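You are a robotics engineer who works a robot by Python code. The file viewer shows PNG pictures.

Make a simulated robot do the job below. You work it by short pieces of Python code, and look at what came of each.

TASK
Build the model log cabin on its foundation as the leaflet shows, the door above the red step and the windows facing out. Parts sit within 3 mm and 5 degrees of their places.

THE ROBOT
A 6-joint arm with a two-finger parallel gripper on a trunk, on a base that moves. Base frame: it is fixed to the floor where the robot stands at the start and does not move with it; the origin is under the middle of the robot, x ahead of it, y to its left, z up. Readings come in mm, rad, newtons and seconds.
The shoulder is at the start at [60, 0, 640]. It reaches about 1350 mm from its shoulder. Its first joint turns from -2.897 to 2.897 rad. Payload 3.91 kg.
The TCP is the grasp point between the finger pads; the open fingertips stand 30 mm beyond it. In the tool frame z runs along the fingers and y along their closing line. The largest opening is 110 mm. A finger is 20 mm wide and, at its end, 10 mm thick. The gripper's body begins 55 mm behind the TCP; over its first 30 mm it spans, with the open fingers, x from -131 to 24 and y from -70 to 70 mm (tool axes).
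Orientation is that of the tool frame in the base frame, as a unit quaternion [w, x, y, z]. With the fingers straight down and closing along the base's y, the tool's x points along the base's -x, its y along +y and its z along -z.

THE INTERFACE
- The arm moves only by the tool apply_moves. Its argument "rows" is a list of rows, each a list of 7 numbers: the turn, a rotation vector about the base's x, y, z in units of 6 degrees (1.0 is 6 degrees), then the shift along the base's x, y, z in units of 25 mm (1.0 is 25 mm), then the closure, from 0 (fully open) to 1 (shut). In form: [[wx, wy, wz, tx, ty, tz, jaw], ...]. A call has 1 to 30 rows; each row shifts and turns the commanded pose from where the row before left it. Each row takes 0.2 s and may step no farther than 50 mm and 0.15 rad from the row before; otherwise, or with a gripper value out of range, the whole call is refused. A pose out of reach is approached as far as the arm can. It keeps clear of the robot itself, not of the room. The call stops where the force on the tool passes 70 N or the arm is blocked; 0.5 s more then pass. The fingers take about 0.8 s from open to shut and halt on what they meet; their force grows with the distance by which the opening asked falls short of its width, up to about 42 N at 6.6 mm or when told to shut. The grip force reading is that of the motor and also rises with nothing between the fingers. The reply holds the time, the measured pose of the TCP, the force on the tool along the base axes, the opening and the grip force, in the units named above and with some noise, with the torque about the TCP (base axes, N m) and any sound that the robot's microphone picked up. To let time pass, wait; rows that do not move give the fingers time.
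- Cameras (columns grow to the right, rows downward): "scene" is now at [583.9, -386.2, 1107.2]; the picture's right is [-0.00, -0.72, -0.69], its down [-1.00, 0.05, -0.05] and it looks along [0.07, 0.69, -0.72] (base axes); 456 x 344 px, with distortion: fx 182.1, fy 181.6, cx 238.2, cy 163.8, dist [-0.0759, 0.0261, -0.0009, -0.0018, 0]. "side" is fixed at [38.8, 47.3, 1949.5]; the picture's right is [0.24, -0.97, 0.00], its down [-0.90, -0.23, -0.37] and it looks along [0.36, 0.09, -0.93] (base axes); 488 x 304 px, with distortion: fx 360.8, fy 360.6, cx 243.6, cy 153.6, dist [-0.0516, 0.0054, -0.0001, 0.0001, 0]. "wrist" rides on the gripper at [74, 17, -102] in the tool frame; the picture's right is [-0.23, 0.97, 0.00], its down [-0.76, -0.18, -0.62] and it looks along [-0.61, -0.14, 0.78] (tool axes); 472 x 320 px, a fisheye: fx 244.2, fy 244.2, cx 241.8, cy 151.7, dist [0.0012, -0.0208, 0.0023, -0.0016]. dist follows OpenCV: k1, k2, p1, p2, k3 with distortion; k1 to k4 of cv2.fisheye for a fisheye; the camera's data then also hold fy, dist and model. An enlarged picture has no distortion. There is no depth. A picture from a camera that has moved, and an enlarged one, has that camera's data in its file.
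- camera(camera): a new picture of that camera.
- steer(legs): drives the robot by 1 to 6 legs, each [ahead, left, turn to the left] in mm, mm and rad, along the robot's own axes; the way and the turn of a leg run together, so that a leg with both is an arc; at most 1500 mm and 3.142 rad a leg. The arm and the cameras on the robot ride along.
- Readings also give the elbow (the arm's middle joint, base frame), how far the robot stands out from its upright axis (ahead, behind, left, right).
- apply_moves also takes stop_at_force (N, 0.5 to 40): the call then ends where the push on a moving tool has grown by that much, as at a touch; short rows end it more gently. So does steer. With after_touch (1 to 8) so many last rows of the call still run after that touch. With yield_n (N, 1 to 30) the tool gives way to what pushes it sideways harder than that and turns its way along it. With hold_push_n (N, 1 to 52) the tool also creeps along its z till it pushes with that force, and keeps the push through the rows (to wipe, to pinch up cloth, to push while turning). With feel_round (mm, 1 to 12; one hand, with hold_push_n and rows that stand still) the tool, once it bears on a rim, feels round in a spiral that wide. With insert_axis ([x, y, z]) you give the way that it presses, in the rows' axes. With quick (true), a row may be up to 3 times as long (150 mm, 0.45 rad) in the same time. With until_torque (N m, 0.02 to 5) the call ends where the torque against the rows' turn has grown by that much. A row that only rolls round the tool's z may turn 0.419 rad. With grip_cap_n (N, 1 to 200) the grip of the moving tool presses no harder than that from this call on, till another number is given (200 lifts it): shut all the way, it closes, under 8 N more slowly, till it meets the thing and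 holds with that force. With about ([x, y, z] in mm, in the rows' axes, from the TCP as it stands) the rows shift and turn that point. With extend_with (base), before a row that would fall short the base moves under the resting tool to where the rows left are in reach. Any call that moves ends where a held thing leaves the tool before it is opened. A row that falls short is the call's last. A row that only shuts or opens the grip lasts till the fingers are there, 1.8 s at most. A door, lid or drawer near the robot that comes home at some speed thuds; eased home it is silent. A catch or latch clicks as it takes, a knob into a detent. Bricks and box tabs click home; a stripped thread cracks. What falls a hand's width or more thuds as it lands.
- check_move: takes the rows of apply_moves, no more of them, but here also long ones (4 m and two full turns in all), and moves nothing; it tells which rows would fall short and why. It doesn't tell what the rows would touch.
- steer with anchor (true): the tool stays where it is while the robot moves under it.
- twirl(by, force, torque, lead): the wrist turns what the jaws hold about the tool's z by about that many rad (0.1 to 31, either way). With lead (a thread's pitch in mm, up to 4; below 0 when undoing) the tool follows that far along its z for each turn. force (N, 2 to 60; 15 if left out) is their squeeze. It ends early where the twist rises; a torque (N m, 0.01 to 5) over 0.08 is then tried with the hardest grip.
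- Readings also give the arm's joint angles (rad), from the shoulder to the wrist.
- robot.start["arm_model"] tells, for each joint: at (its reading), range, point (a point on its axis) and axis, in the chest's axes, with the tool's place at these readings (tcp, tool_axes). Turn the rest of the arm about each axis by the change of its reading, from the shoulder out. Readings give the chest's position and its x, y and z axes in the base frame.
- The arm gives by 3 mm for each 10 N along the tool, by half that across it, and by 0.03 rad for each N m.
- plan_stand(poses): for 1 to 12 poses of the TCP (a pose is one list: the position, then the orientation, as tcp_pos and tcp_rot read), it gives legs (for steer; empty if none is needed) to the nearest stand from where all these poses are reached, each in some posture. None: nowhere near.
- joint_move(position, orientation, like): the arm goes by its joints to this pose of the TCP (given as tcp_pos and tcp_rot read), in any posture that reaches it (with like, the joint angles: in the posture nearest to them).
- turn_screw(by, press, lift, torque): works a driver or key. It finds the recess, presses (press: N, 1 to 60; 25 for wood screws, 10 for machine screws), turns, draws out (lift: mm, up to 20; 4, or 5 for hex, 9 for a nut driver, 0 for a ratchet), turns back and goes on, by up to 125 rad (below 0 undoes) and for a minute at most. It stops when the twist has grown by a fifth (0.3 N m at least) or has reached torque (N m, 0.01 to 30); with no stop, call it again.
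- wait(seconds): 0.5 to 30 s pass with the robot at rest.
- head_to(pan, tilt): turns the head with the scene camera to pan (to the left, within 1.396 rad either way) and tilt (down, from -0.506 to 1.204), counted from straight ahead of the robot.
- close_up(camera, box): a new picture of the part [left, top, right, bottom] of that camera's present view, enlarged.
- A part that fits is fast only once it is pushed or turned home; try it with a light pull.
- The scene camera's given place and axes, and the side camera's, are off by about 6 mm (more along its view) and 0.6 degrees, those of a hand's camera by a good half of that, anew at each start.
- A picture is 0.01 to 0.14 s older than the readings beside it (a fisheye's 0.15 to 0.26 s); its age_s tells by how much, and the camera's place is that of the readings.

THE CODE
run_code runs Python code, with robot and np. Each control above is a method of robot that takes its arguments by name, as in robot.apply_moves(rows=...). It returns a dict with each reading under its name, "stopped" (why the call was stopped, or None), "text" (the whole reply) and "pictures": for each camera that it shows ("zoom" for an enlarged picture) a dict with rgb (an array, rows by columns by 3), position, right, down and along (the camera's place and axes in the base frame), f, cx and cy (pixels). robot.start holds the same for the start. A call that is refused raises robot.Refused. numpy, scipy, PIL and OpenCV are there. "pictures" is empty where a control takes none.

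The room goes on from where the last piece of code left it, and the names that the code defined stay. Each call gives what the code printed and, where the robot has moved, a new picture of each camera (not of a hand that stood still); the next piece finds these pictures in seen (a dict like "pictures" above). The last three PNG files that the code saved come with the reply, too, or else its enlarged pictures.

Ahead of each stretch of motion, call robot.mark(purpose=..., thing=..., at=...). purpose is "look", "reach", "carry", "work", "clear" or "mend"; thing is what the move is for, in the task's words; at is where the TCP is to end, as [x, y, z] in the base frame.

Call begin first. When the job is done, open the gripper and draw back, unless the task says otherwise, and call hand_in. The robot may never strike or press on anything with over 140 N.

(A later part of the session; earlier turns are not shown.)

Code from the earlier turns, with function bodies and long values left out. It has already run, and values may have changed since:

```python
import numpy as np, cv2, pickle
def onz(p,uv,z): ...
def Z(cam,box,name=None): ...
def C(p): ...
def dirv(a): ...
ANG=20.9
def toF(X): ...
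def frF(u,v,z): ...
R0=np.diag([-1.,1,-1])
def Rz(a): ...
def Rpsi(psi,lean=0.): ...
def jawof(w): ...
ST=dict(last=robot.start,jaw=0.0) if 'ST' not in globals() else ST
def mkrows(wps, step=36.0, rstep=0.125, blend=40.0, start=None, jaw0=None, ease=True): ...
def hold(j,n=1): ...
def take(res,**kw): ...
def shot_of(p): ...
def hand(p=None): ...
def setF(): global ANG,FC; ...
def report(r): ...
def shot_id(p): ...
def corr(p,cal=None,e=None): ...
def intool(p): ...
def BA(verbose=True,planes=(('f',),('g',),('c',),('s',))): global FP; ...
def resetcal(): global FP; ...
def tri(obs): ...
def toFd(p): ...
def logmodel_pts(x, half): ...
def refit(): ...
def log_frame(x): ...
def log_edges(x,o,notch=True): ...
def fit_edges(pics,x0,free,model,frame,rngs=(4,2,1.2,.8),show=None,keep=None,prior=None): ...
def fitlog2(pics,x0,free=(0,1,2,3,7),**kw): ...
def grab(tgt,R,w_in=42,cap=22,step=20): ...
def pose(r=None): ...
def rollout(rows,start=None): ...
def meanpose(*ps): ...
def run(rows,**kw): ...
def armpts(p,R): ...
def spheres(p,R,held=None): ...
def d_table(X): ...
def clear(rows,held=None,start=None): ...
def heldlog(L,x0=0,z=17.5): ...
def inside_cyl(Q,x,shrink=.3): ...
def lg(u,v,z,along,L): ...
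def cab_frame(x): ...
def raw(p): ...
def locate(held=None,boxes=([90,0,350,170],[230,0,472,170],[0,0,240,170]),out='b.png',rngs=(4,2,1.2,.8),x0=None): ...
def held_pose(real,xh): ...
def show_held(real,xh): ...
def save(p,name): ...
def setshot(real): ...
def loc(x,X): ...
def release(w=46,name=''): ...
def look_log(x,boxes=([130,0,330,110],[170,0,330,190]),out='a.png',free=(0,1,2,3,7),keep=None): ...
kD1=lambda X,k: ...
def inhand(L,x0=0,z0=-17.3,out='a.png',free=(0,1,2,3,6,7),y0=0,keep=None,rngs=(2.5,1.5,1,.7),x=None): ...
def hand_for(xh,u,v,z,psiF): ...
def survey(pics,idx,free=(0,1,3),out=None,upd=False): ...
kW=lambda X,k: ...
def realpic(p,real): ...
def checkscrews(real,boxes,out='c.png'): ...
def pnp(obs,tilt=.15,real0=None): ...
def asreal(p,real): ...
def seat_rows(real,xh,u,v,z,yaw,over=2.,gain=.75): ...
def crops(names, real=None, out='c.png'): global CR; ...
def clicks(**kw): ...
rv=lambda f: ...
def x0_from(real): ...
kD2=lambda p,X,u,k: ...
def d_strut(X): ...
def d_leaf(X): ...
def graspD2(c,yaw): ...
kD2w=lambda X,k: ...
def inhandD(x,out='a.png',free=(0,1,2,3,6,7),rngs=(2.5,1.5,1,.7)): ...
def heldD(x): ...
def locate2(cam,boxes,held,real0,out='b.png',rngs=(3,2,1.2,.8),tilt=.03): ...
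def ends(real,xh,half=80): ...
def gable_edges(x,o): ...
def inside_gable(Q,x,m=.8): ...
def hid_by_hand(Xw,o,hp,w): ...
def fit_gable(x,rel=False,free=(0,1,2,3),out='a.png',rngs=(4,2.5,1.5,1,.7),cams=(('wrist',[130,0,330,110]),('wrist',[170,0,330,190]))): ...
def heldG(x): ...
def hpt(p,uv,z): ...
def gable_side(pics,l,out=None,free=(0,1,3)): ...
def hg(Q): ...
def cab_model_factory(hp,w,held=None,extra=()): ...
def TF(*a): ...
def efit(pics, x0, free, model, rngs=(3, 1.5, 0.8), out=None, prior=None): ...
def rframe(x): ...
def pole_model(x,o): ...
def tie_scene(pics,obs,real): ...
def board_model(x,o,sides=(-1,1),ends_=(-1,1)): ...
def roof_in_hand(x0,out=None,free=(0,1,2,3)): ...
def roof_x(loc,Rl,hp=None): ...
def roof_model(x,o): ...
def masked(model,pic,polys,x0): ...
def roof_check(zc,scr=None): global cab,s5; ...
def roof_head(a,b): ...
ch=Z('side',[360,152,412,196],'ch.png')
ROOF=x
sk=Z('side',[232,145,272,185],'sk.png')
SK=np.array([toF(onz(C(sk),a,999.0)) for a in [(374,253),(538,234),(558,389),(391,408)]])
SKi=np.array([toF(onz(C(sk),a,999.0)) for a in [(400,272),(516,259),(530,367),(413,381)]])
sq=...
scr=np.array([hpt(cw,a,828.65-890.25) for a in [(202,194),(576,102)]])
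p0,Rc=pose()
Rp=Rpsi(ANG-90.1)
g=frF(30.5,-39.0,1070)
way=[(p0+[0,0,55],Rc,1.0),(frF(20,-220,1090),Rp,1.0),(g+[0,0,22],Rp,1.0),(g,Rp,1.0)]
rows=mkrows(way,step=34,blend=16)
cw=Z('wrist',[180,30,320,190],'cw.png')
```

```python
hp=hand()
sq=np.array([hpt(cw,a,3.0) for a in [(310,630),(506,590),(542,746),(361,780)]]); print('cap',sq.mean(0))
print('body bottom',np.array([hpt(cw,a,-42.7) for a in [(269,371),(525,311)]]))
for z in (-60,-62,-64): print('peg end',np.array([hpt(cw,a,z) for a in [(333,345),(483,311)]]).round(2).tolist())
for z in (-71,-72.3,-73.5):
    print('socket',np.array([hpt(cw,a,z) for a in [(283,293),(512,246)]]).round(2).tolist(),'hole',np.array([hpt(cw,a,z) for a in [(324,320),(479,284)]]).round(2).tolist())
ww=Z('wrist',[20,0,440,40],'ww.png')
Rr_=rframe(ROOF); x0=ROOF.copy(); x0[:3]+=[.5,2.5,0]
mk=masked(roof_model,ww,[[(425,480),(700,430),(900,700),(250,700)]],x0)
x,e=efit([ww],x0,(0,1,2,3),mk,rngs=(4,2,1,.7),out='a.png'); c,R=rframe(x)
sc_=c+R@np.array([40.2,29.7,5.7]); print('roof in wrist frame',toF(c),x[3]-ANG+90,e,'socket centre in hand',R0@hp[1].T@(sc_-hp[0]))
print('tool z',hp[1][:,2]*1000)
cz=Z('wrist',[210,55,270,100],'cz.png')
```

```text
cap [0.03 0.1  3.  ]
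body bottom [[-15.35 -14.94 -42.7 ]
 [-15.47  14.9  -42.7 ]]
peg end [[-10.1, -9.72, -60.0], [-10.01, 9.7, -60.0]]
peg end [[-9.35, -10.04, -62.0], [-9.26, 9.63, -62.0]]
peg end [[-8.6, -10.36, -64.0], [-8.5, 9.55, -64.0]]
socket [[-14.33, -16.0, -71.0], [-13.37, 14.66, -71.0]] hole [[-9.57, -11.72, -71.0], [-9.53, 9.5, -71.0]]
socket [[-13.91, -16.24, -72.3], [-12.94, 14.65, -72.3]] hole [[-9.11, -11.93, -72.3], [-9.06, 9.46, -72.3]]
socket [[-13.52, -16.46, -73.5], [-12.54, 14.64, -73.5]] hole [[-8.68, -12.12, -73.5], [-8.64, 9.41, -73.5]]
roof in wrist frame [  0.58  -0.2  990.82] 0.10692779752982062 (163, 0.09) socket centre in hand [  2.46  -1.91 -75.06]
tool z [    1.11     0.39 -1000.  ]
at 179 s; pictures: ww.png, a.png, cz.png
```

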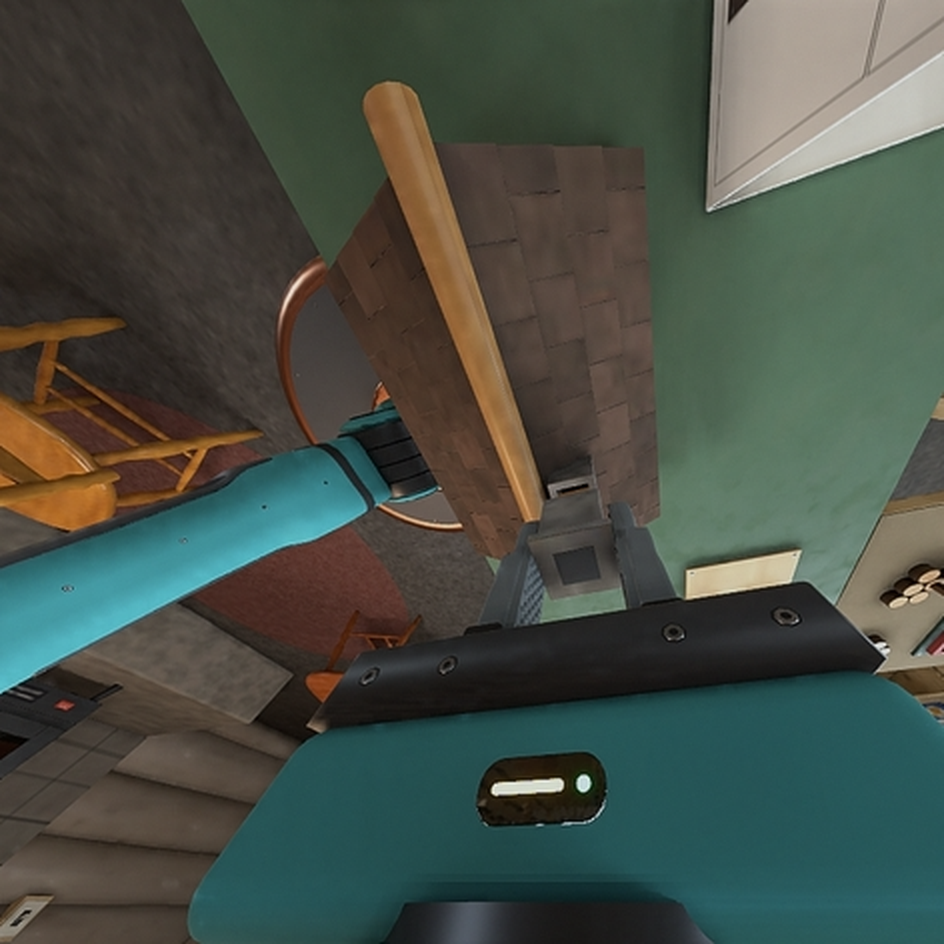

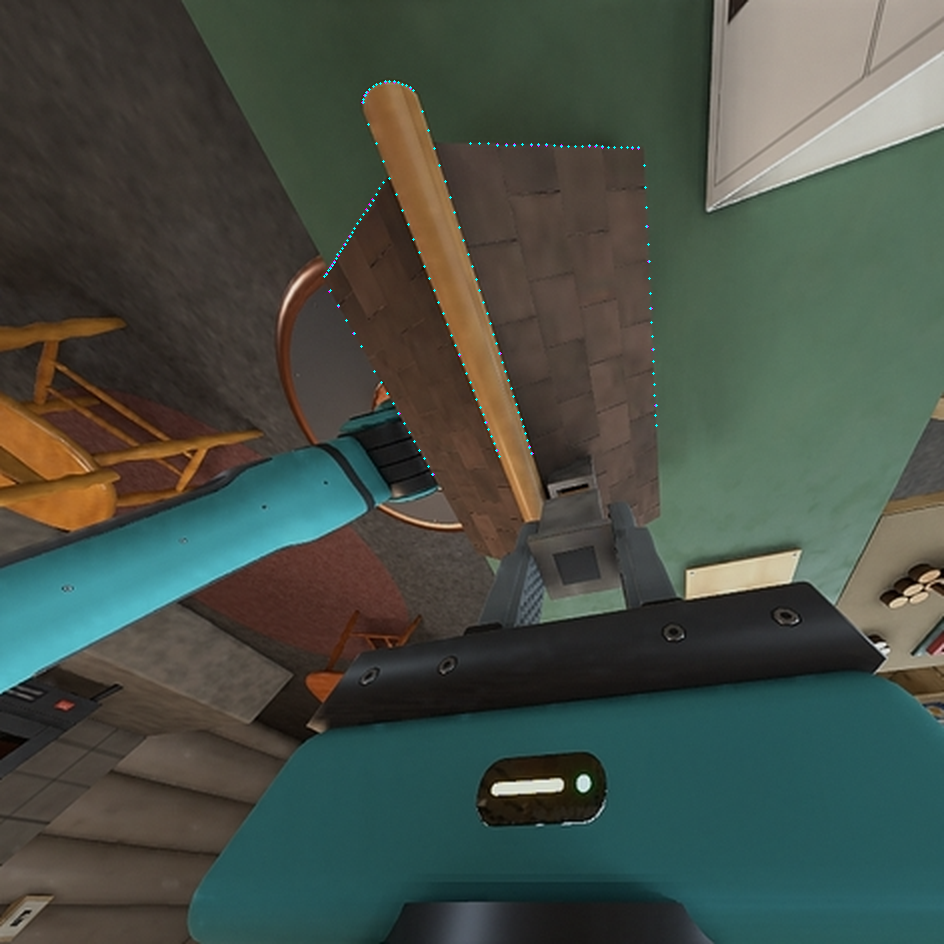

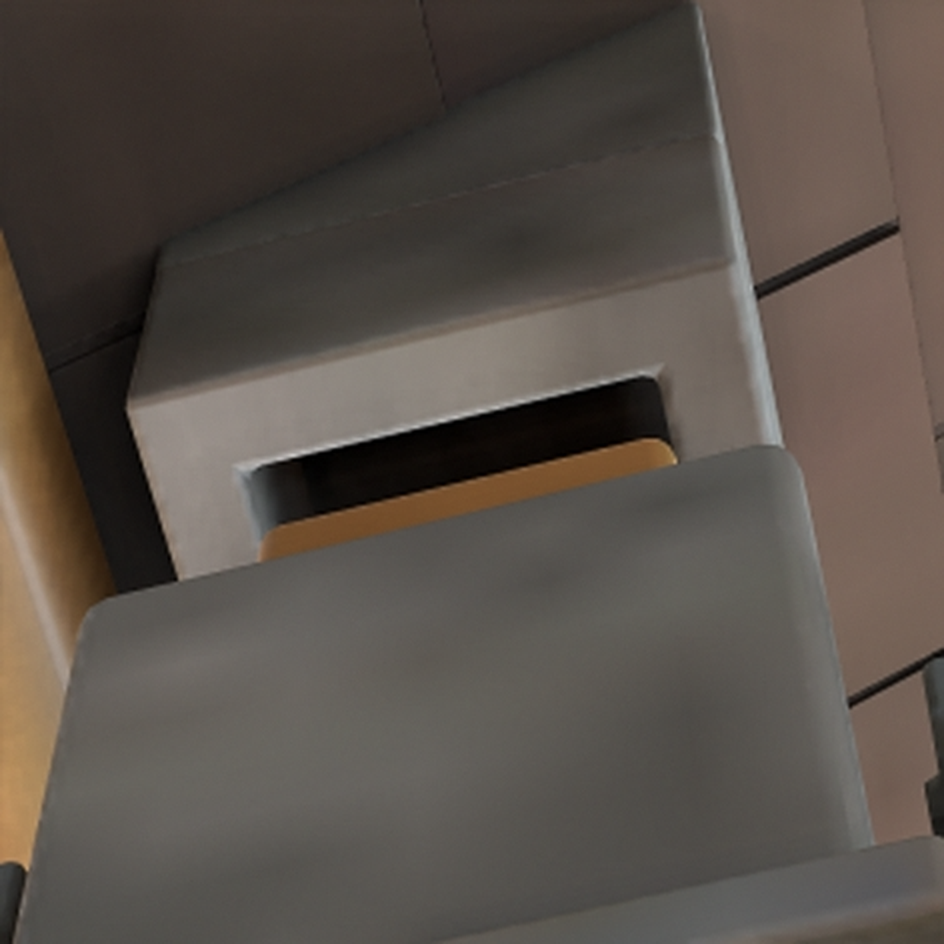

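```python
d=-1.3*dirv(ANG)-2.9*dirv(ANG+90)
rows=[[0,0,0,*((d*.6+[0,0,-4])/25),1.0],[0,0,0,*((d*.4+[0,0,-4])/25),1.0]]
r=run(rows+hold(1.0,2))
def chim_check():
    global cz,ww
    hp=hand(); ww=Z('wrist',[20,0,440,40]); cz=Z('wrist',[210,55,270,100],'cz.png')
    x0=ROOF.copy(); x0[:3]+=[0,1,-1.5]; mk=masked(roof_model,ww,[[(425,480),(700,430),(900,700),(250,700)]],x0)
    x,e=efit([ww],x0,(0,1,2,3),mk,rngs=(4,2,1,.7)); c,R=rframe(x)
    sc_=c+R@np.array([40.2,29.7,5.7]); print('roof in wrist frame',toF(c),x[3]-ANG+90,e,'socket centre in hand',R0@hp[1].T@(sc_-hp[0]))
chim_check()
```

```text
t 179.8 tcp [ 379.26  104.99 1062.51] read [379.2, 104.9, 1062.3] F [  29.73  -40.29 1062.51] psi -69.32 z-axis [    0.     1. -1000.] 
   w 35.1 gf 19.2 f [-0.8, -0.5, -0.4] tq [0.02, 0.0, 0.0] stop None q [-0.32, -0.44, 0.0, 1.96, 0.0, 1.61, 1.52]
  > mean force: [0.15, 0.06, -0.36]
   cmd [ 379.33  103.3  1062.  ] F [  29.2  -41.9 1062. ]
roof in wrist frame [  0.5    1.74 990.53] 0.1253309594131764 (163, 0.12) socket centre in hand [ -1.82   0.5  -66.28]
at 180 s; pictures: scene, wrist, side, cz.png
```

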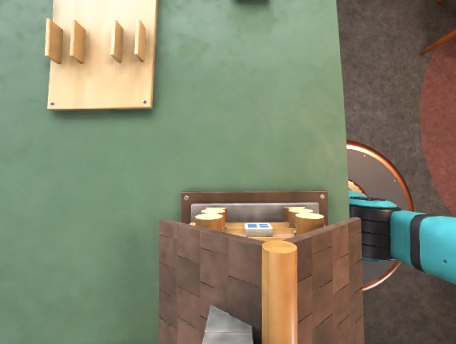

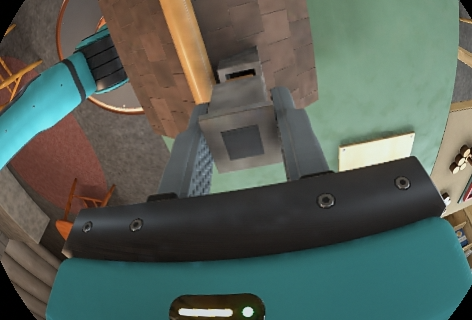

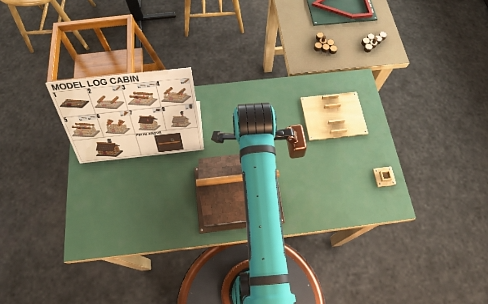

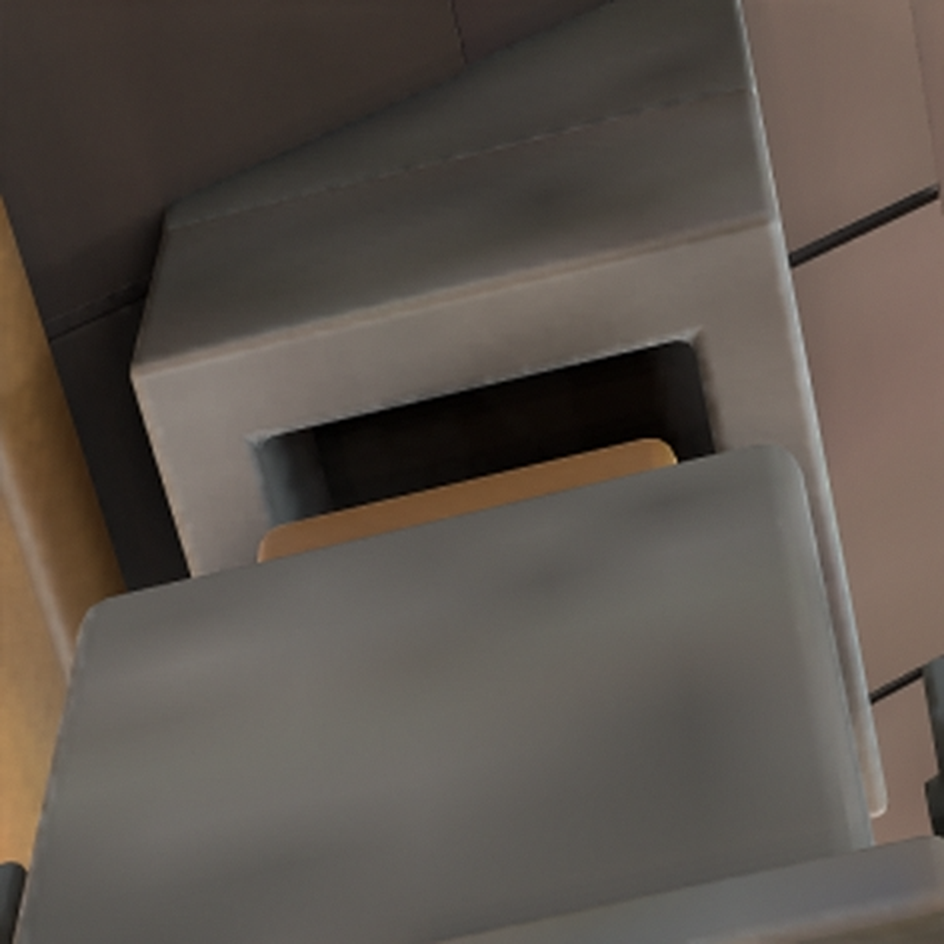

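```python
for z in (-64,-65.2,-66.3):
    o=np.array([hpt(cz,a,z) for a in [(132,374),(779,222),(887,816)]]); h=np.array([hpt(cz,a,z) for a in [(252,440),(699,334)]])
    print(z,'outer',o[:,:2].round(2).tolist(),'hole',h[:,:2].round(2).tolist())
for z in (-60,-61,-62): print('peg',z,np.array([hpt(cz,a,z) for a in [(262,530),(672,435)]])[:,:2].round(2).tolist())
print('body',np.array([hpt(cz,a,-42.7) for a in [(86,604),(796,440)]]).round(2).tolist())
print(ST['last']['text'])
```

```text
-64 outer [[-17.33, -14.25], [-17.21, 16.18], [12.79, 16.16]] hole [[-13.06, -9.68], [-13.1, 11.68]]
-65.2 outer [[-16.95, -14.47], [-16.82, 16.19], [13.4, 16.16]] hole [[-12.64, -9.87], [-12.68, 11.65]]
-66.3 outer [[-16.59, -14.67], [-16.46, 16.19], [13.96, 16.16]] hole [[-12.26, -10.04], [-12.29, 11.63]]
peg -60 [[-10.26, -9.77], [-10.26, 9.68]]
peg -61 [[-9.89, -9.93], [-9.89, 9.64]]
peg -62 [[-9.51, -10.09], [-9.51, 9.6]]
body [[-15.38, -15.06, -42.7], [-15.4, 15.2, -42.7]]
clock: 179.8
tcp_pos: [379.2, 104.9, 1062.3]
tcp_rot: [-0.001, 0.569, 0.822, 0.002]
force: [-0.8, -0.5, -0.4]
mean force: [0.15, 0.06, -0.36]
ft_torque: [0.02, 0.0, 0.0]
width: 35.1
gripper_force: 19.2
joint angles: [-0.316, -0.438, 0.0, 1.963, 0.003, 1.614, 1.525]
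elbow: [-136.1, -66.3, 1197.8]
joints allow a turn about the tool's z of: [1.396, -4.538]
robot x, y, heading: [3.1, -2.3, 0.001]
stands out: [456.0, 305.0, 305.0, 305.0]
chest position: [59.5, 0.4, 639.0]
chest axes: [[1.0, 0.0, -0.0009], [0.0, 1.0, 0.0], [0.0009, 0.0, 1.0]]
head pan, tilt: [0.0, -0.07]
at 180 s; pictures: none, as the robot has not moved
```

```python
d=.7*dirv(ANG)+1.45*dirv(ANG+90)
rows=[[0,0,0,*((d*.5+[0,0,-.9])/25),1.0]]*2
r=run(rows+hold(1.0,2),stop_at_force=4)
chim_check()
```

```text
t 180.8 tcp [ 380.02  104.77 1060.72] read [379.7, 105.9, 1059.8] F [  30.36  -40.77 1060.72] psi -69.33 z-axis [    0.     1. -1000.] 
   w 35.1 gf 19.6 f [0.7, 0.3, -0.4] tq [-0.02, -0.02, -0.01] stop None q [-0.32, -0.44, 0.0, 1.97, 0.0, 1.61, 1.53]
  > mean force: [0.01, 0.31, -0.78]
   cmd [ 379.47  104.9  1060.2 ] F [  29.9   -40.45 1060.2 ]
roof in wrist frame [  0.19   0.53 991.35] 0.06831286842410123 (163, 0.11) socket centre in hand [ -1.07  -0.46 -63.67]
at 181 s; pictures: scene, wrist, side, cz.png
```

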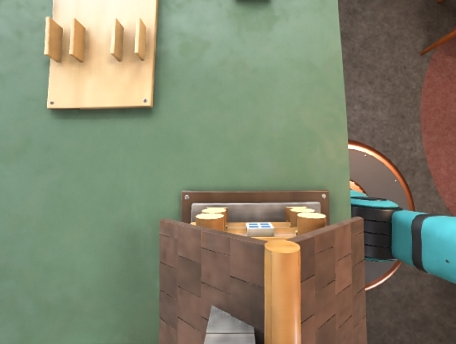

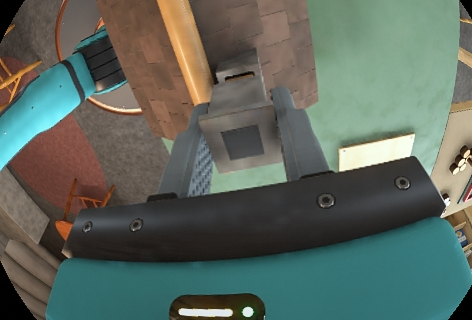

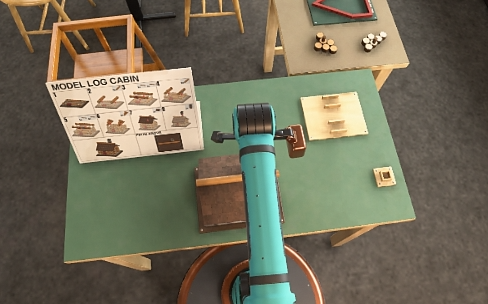

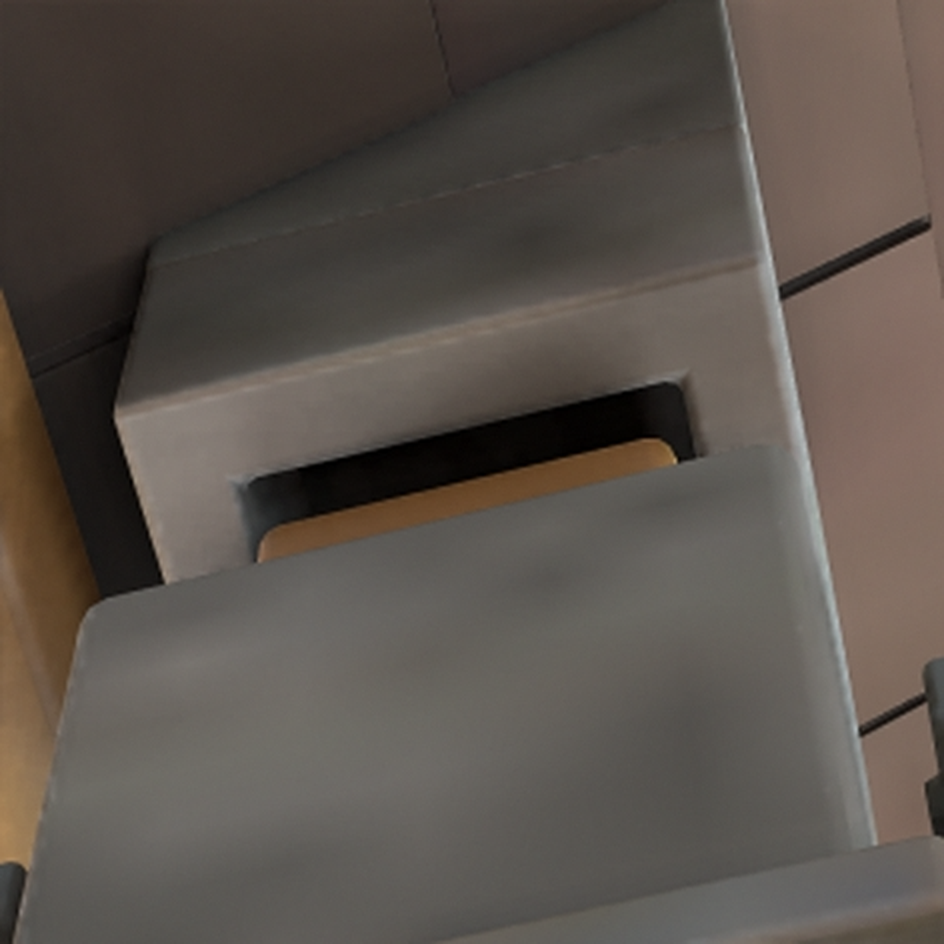

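```python
for z in (-62,-63,-64):
    o=np.array([hpt(cz,a,z) for a in [(114,414),(768,262)]]); h=np.array([hpt(cz,a,z) for a in [(237,482),(686,376)]])
    print(z,'outer',o[:,:2].round(2).tolist(),'hole',h[:,:2].round(2).tolist())
```

```text
-62 outer [[-16.4, -15.23], [-16.24, 15.37]] hole [[-12.01, -10.6], [-12.05, 10.78]]
-63 outer [[-16.07, -15.42], [-15.91, 15.37]] hole [[-11.65, -10.76], [-11.69, 10.75]]
-64 outer [[-15.73, -15.61], [-15.57, 15.37]] hole [[-11.29, -10.92], [-11.33, 10.72]]
at 181 s; pictures: none, as the robot has not moved
```

```python
d=.6*dirv(ANG+90)
dz=lambda h:[0,0,0,0,0,-h/25,1.0]
rows=[[0,0,0,*((d+[0,0,-1.0])/25),1.0]]+[dz(1.3)]*3+[dz(3)]*4+[dz(1.2)]*5
r=run(rows,stop_at_force=4)
cz=Z('wrist',[190,40,300,150],'cz.png')
```

```text
t 183.8 tcp [ 380.33  107.48 1042.78] read [379.8, 107.0, 1040.6] F [  31.61  -38.35 1042.78] psi -69.37 z-axis [    5.    -6. -1000.] 
   w 35.1 gf 19.7 f [0.5, 0.1, 0.3] tq [0.03, 0.01, -0.01] stop stopped in row 12: the force on the tool changed by as much as was asked; the commanded pose now lies on the row's line, as far along as the tool got q [-0.33, -0.44, 0.0, 2.0, -0.0, 1.58, 1.54]
  > stopped in row 12: the force on the tool changed by as much as was asked; the commanded pose now lies on the row's line, as far along as the tool got
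   cmd [ 380.06  107.24 1041.69] F [  31.28  -38.47 1041.69]
at 184 s; pictures: scene, wrist, side, cz.png
```

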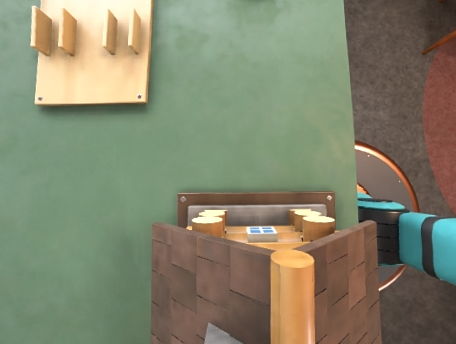

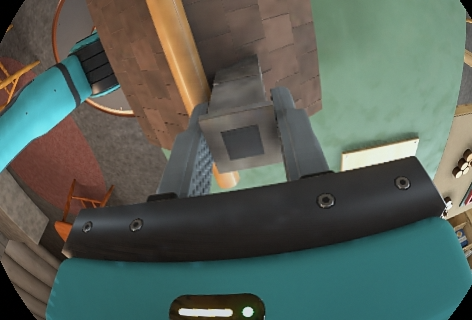

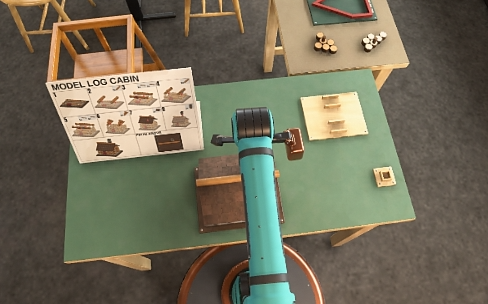

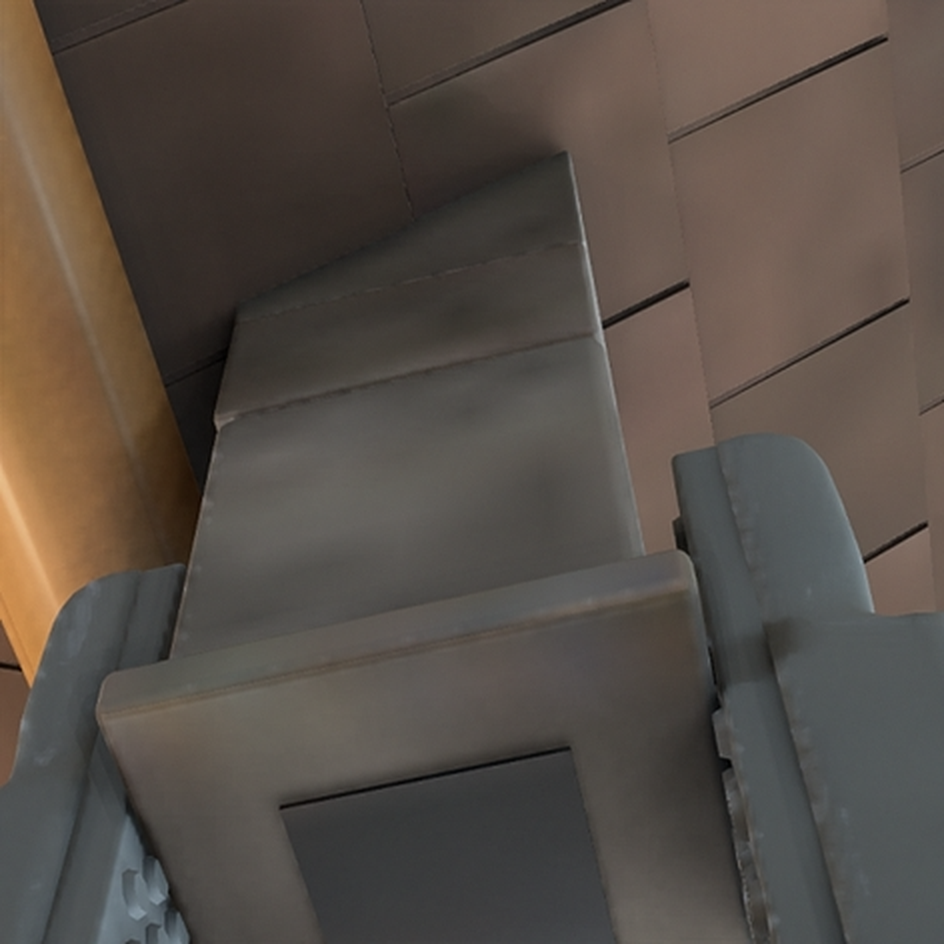

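```python
sfin0=Z('scene',[140,180,390,290])
r=release(58,'chimney')
p0,Rc=pose(); g=frF(15,-230,1170)
robot.mark(purpose='clear',thing='finished cabin',at=g.tolist())
rows=mkrows([(p0+[0,0,70],Rc,jawof(70)),(g,Rc,0.0)],step=32,jaw0=jawof(58),blend=18)
clear(rows); print([toF(p).round(0).tolist() for p,R,*_ in rollout(rows)])
r=run(rows+hold(0.0,2))
cab=Z('side',[180,125,300,240],'cab.png'); sfin=Z('scene',[130,220,340,344],'sfin.png'); save(sfin0,'sfin0.png')
```

```text
t 184.3 tcp [ 380.32  106.98 1042.86] read [379.8, 106.6, 1040.7] F [  31.43  -38.8  1042.86] psi -69.37 z-axis [    4.    -6. -1000.] 
   w 58.3 gf 0.2 f [0.3, 0.4, -0.5] tq [-0.02, 0.05, 0.04] stop None q [-0.32, -0.44, 0.0, 2.0, -0.0, 1.58, 1.53]
  > mean force: [-0.27, -0.15, 0.09]
   cmd [ 380.06  107.24 1041.69] F [  31.28  -38.47 1041.69]
rows 11 clear: {}
every row is in reach
[[31.0, -38.0, 1056.0], [31.0, -38.0, 1084.0], [31.0, -44.0, 1110.0], [29.0, -70.0, 1121.0], [26.0, -96.0, 1129.0], [24.0, -123.0, 1137.0], [22.0, -150.0, 1146.0], [20.0, -177.0, 1154.0], [17.0, -203.0, 1162.0], [16.0, -222.0, 1168.0], [15.0, -230.0, 1170.0]]
t 187.0 tcp [ 432.38  -79.3  1168.24] read [433.1, -78.6, 1167.3] F [  14.14 -231.45 1168.24] psi -69.31 z-axis [    6.    -4. -1000.] 
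   w 108.3 gf 0.0 f [0.9, -0.7, 0.6] tq [0.0, 0.02, 0.01] stop None q [0.21, -0.33, 0.0, 1.69, 0.0, 1.77, 1.0]
  > mean force: [-0.01, -0.05, 0.65]
   cmd [ 432.67  -77.64 1170.  ] F [  15. -230. 1170.]
at 187 s; pictures: scene, wrist, side, cab.png, sfin.png, sfin0.png
```

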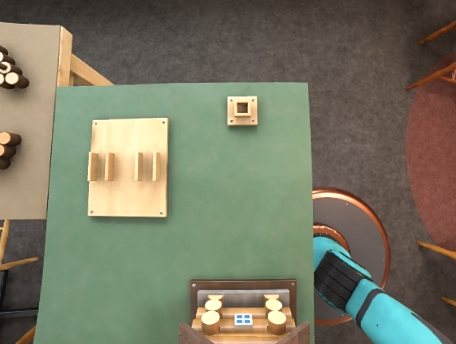

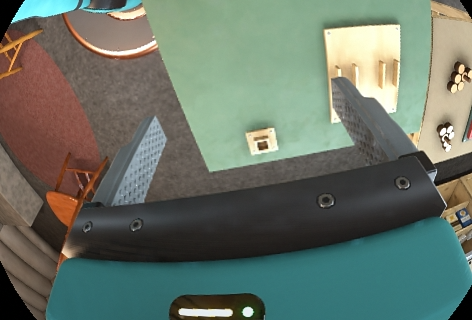

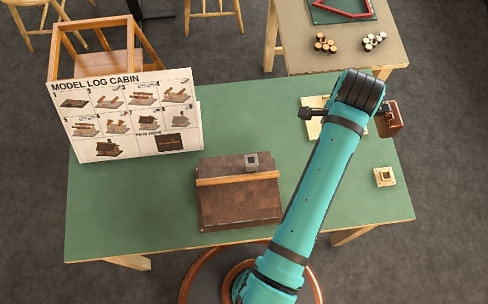

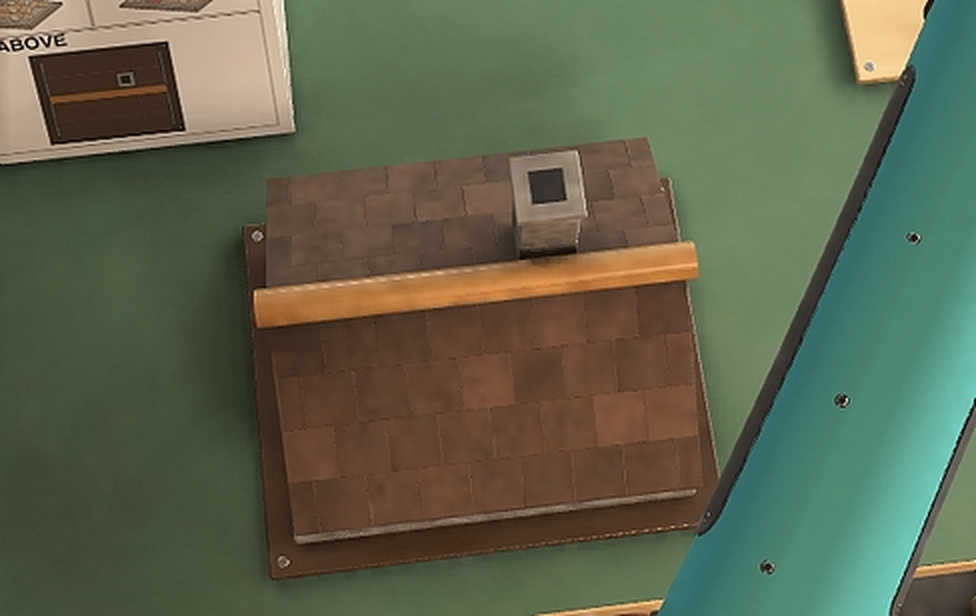

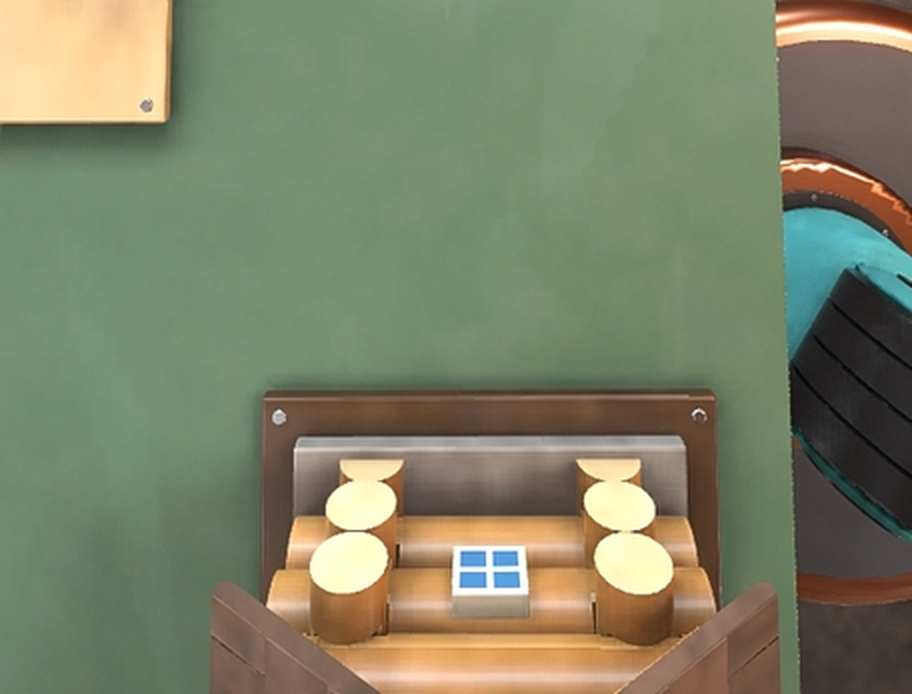

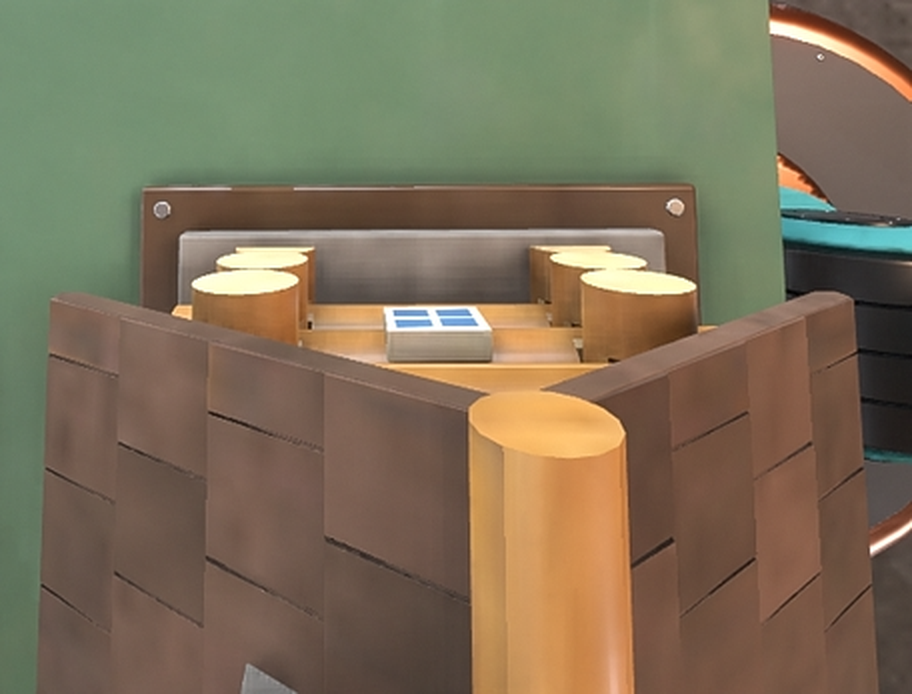

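```python
x0=ROOF.copy(); mk=masked(roof_model,cab,[[(500,140),(595,140),(595,260),(510,265)]],x0)
x,e=efit([cab],x0,(0,1,3,6),mk,rngs=(2,1.2,.8)); print('roof',toF(x[:3]),'yaw',round(x[3]-ANG+90,2),'roll',round(x[6],2),e)
sq=np.array([toF(onz(C(cab),a,1044.3)) for a in [(528,170),(563,167),(566,201),(531,204)]]); print('chimney top',sq.mean(0),sq.round(1).tolist())
q,=tie_scene([sfin],[(sfin,(279,416.5),'fFR'),(sfin,(699,415.5),'fNR')],hand())
for nm,uv,z in [('sill back',(372,460),839.4),('sill front',(608,460),839.4),('c3 back',(361,504),869),('c3 front',(620,505),869),('c5 back',(349,563),898.85),('c5 front',(634,563),898.85)]:
    print(nm,toF(onz(C(q),uv,z)))
wfin=Z('wrist',[20,0,440,40],'wfin.png')
```

```text
roof [  0.75  -1.   993.3 ] yaw -0.19 roll 0.03 (270, 0.16)
chimney top [  31.8   -41.59 1044.3 ] [[41.3, -33.1, 1044.3], [40.8, -51.0, 1044.3], [22.3, -50.0, 1044.3], [22.8, -32.2, 1044.3]]
tie [ 0.04  0.29  0.18 -0.04  0.03 -0.43] [ 0.01  0.   -0.01  0.  ]
sill back [  54.77 -111.43  839.4 ]
sill front [ -55.04 -111.13  839.4 ]
c3 back [  55.72 -112.61  869.  ]
c3 front [ -54.56 -111.89  869.  ]
c5 back [  56.13 -111.79  898.85]
c5 front [ -53.83 -111.47  898.85]
at 187 s; pictures: wfin.png
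```

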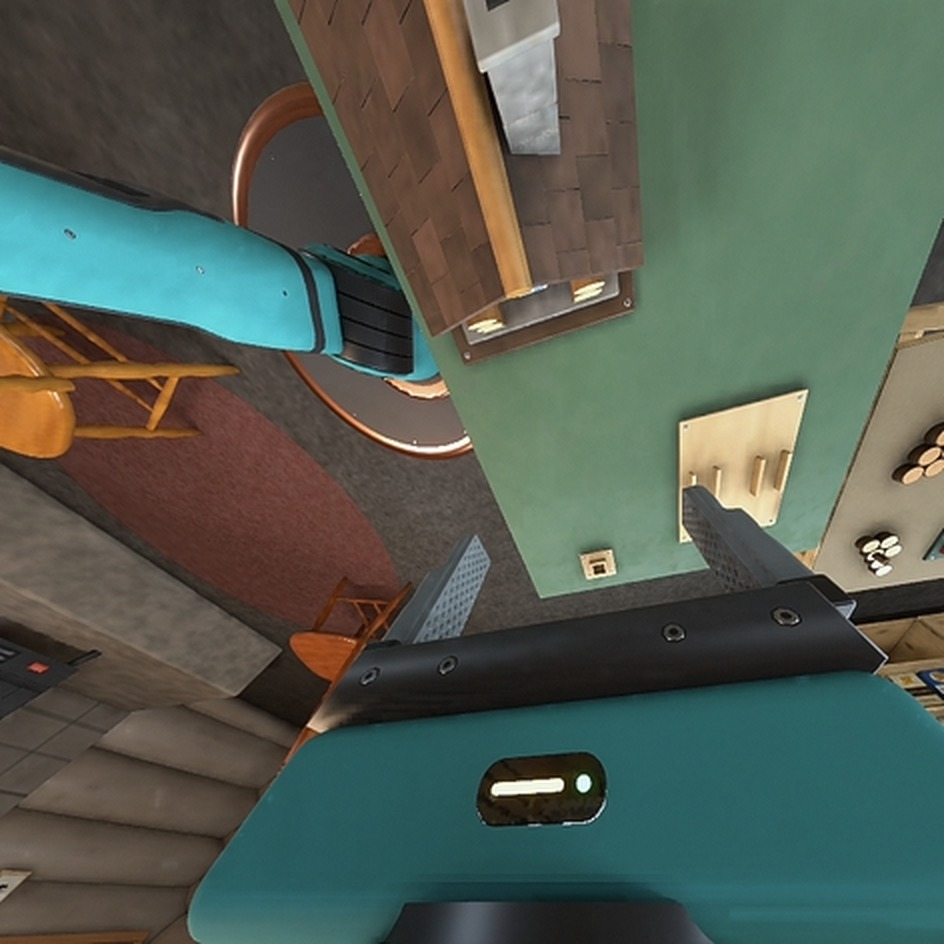

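```python
cz=Z('side',[230,138,276,186],'cz.png')
def sqm(x,o):
    c=np.array(x[:3]); R=Rz(x[3]); X=[];Tn=[]
    for h in (x[4],):
        for k in range(4):
            Rk=Rz(90*k)
            for t in np.linspace(-.8,.8,14): X.append(Rk@np.array([h,t*h,0])); Tn.append(Rk@np.array([0,1.,0]))
    return np.array(X)@R.T+c,np.array(Tn)@R.T
x,e=efit([cz],np.r_[frF(31,-41,1044.7),ANG,9.],(0,1,3,4),sqm,rngs=(2,1,.6),out='a.png'); print('black square',toF(x[:3]),x[3]-ANG,x[4],e)
x,e=efit([cz],np.r_[frF(31,-41,1044.2),ANG,18.],(0,1,3,4),sqm,rngs=(2,1,.6),out='b.png'); print('cap',toF(x[:3]),x[3]-ANG,x[4],e)
# the same chimney-top method on the holder, where the truth is known from the wrist camera
x,e=efit([ch],np.r_[frF(0,-489.4,892.9),ANG,9.],(0,1,3,4),sqm,rngs=(2,1,.6)); print('in holder',toF(x[:3]),x[4])
# roof height from side + wrist together
x,e=efit([sfin0],ROOF,(0,1,2),roof_model) if False else (None,None)
q0,=tie_scene([sfin],[(sfin,(279,416.5),'fFR'),(sfin,(699,415.5),'fNR')],hand())
for a,b in [((213,597),(647,138)),((778,598),(700,483))]:
    X,e=tri([(C(q0),a),(C(cab),b)]); print('eave corner',toF(X),e)
```

```text
black square [  31.19  -41.69 1044.7 ] 0.07480316268967613 9.043609404551932 (56, 0.04)
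cap [  31.4   -42.08 1044.2 ] -0.25453501123923417 17.643285923476004 (56, 0.03)
in holder [   0.11 -489.96  892.9 ] 9.0998294140281
tie [ 0.04  0.29  0.18 -0.04  0.03 -0.43] [ 0.01  0.   -0.01  0.  ]
eave corner [ 102.99 -112.71  915.07] [0.12 0.12]
eave corner [-102.4  -111.24  914.8 ] [0.45 0.45]
at 187 s; pictures: cz.png, a.png, b.png
```

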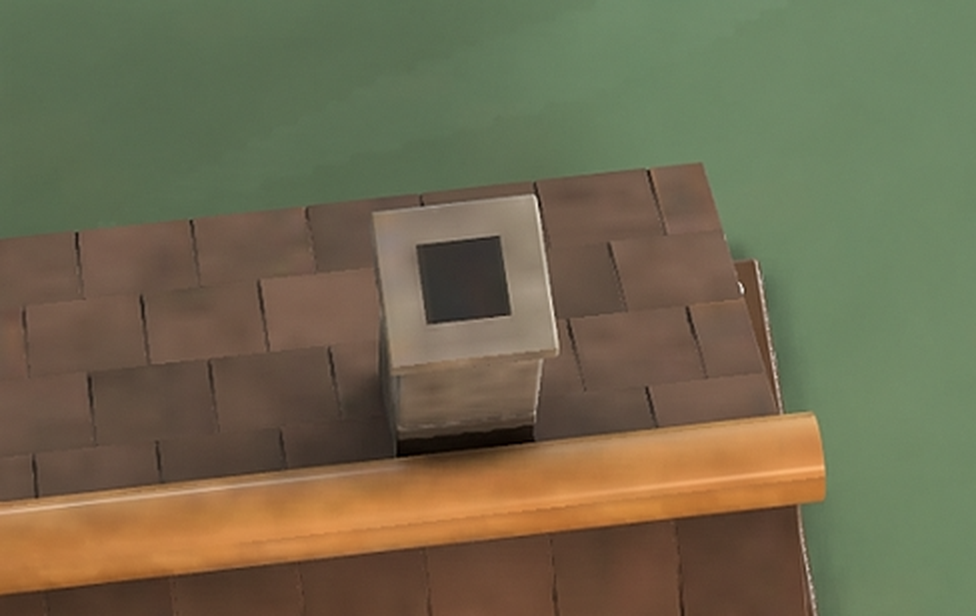

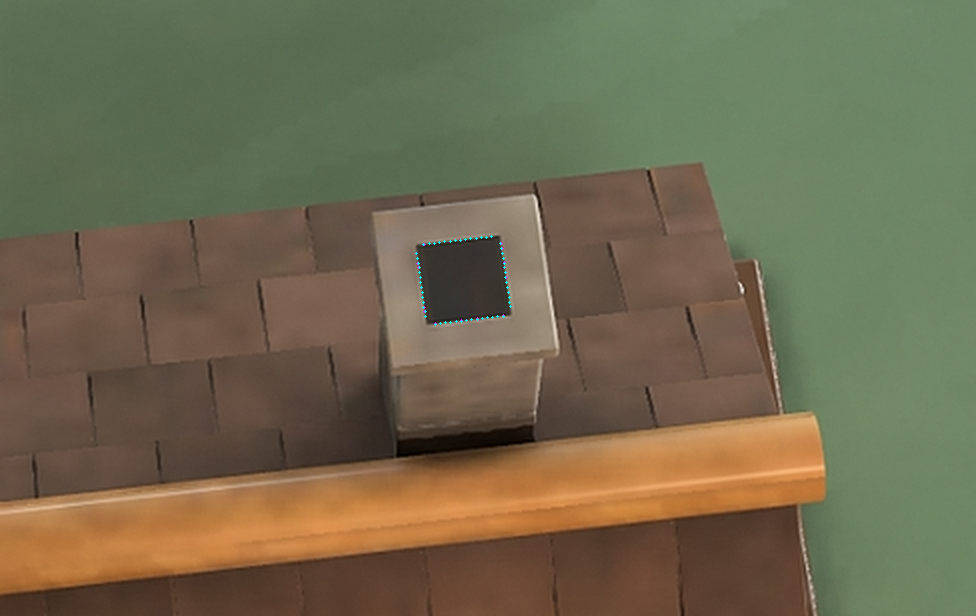

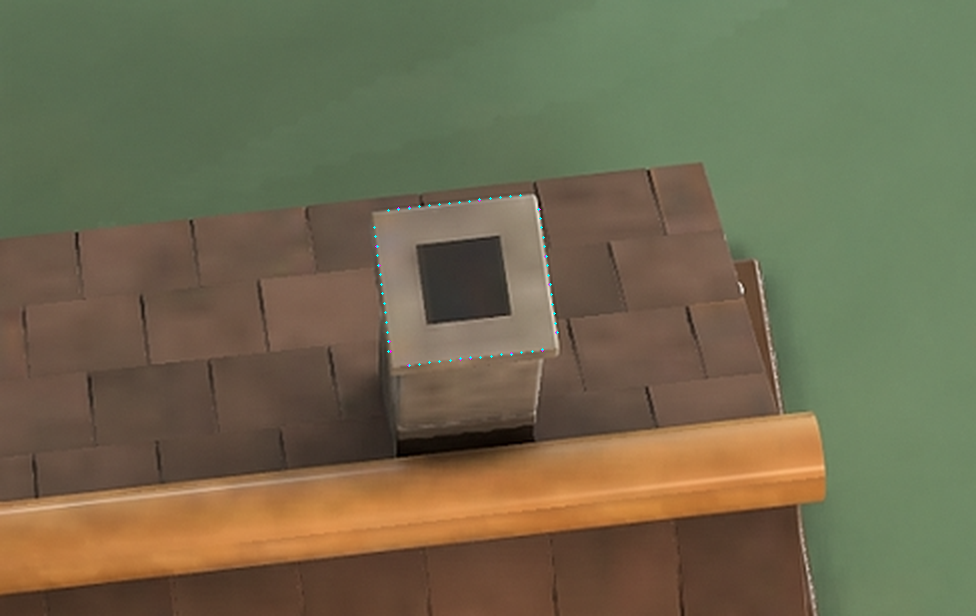

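Request:
hand_in()

```text
Handed in.
```

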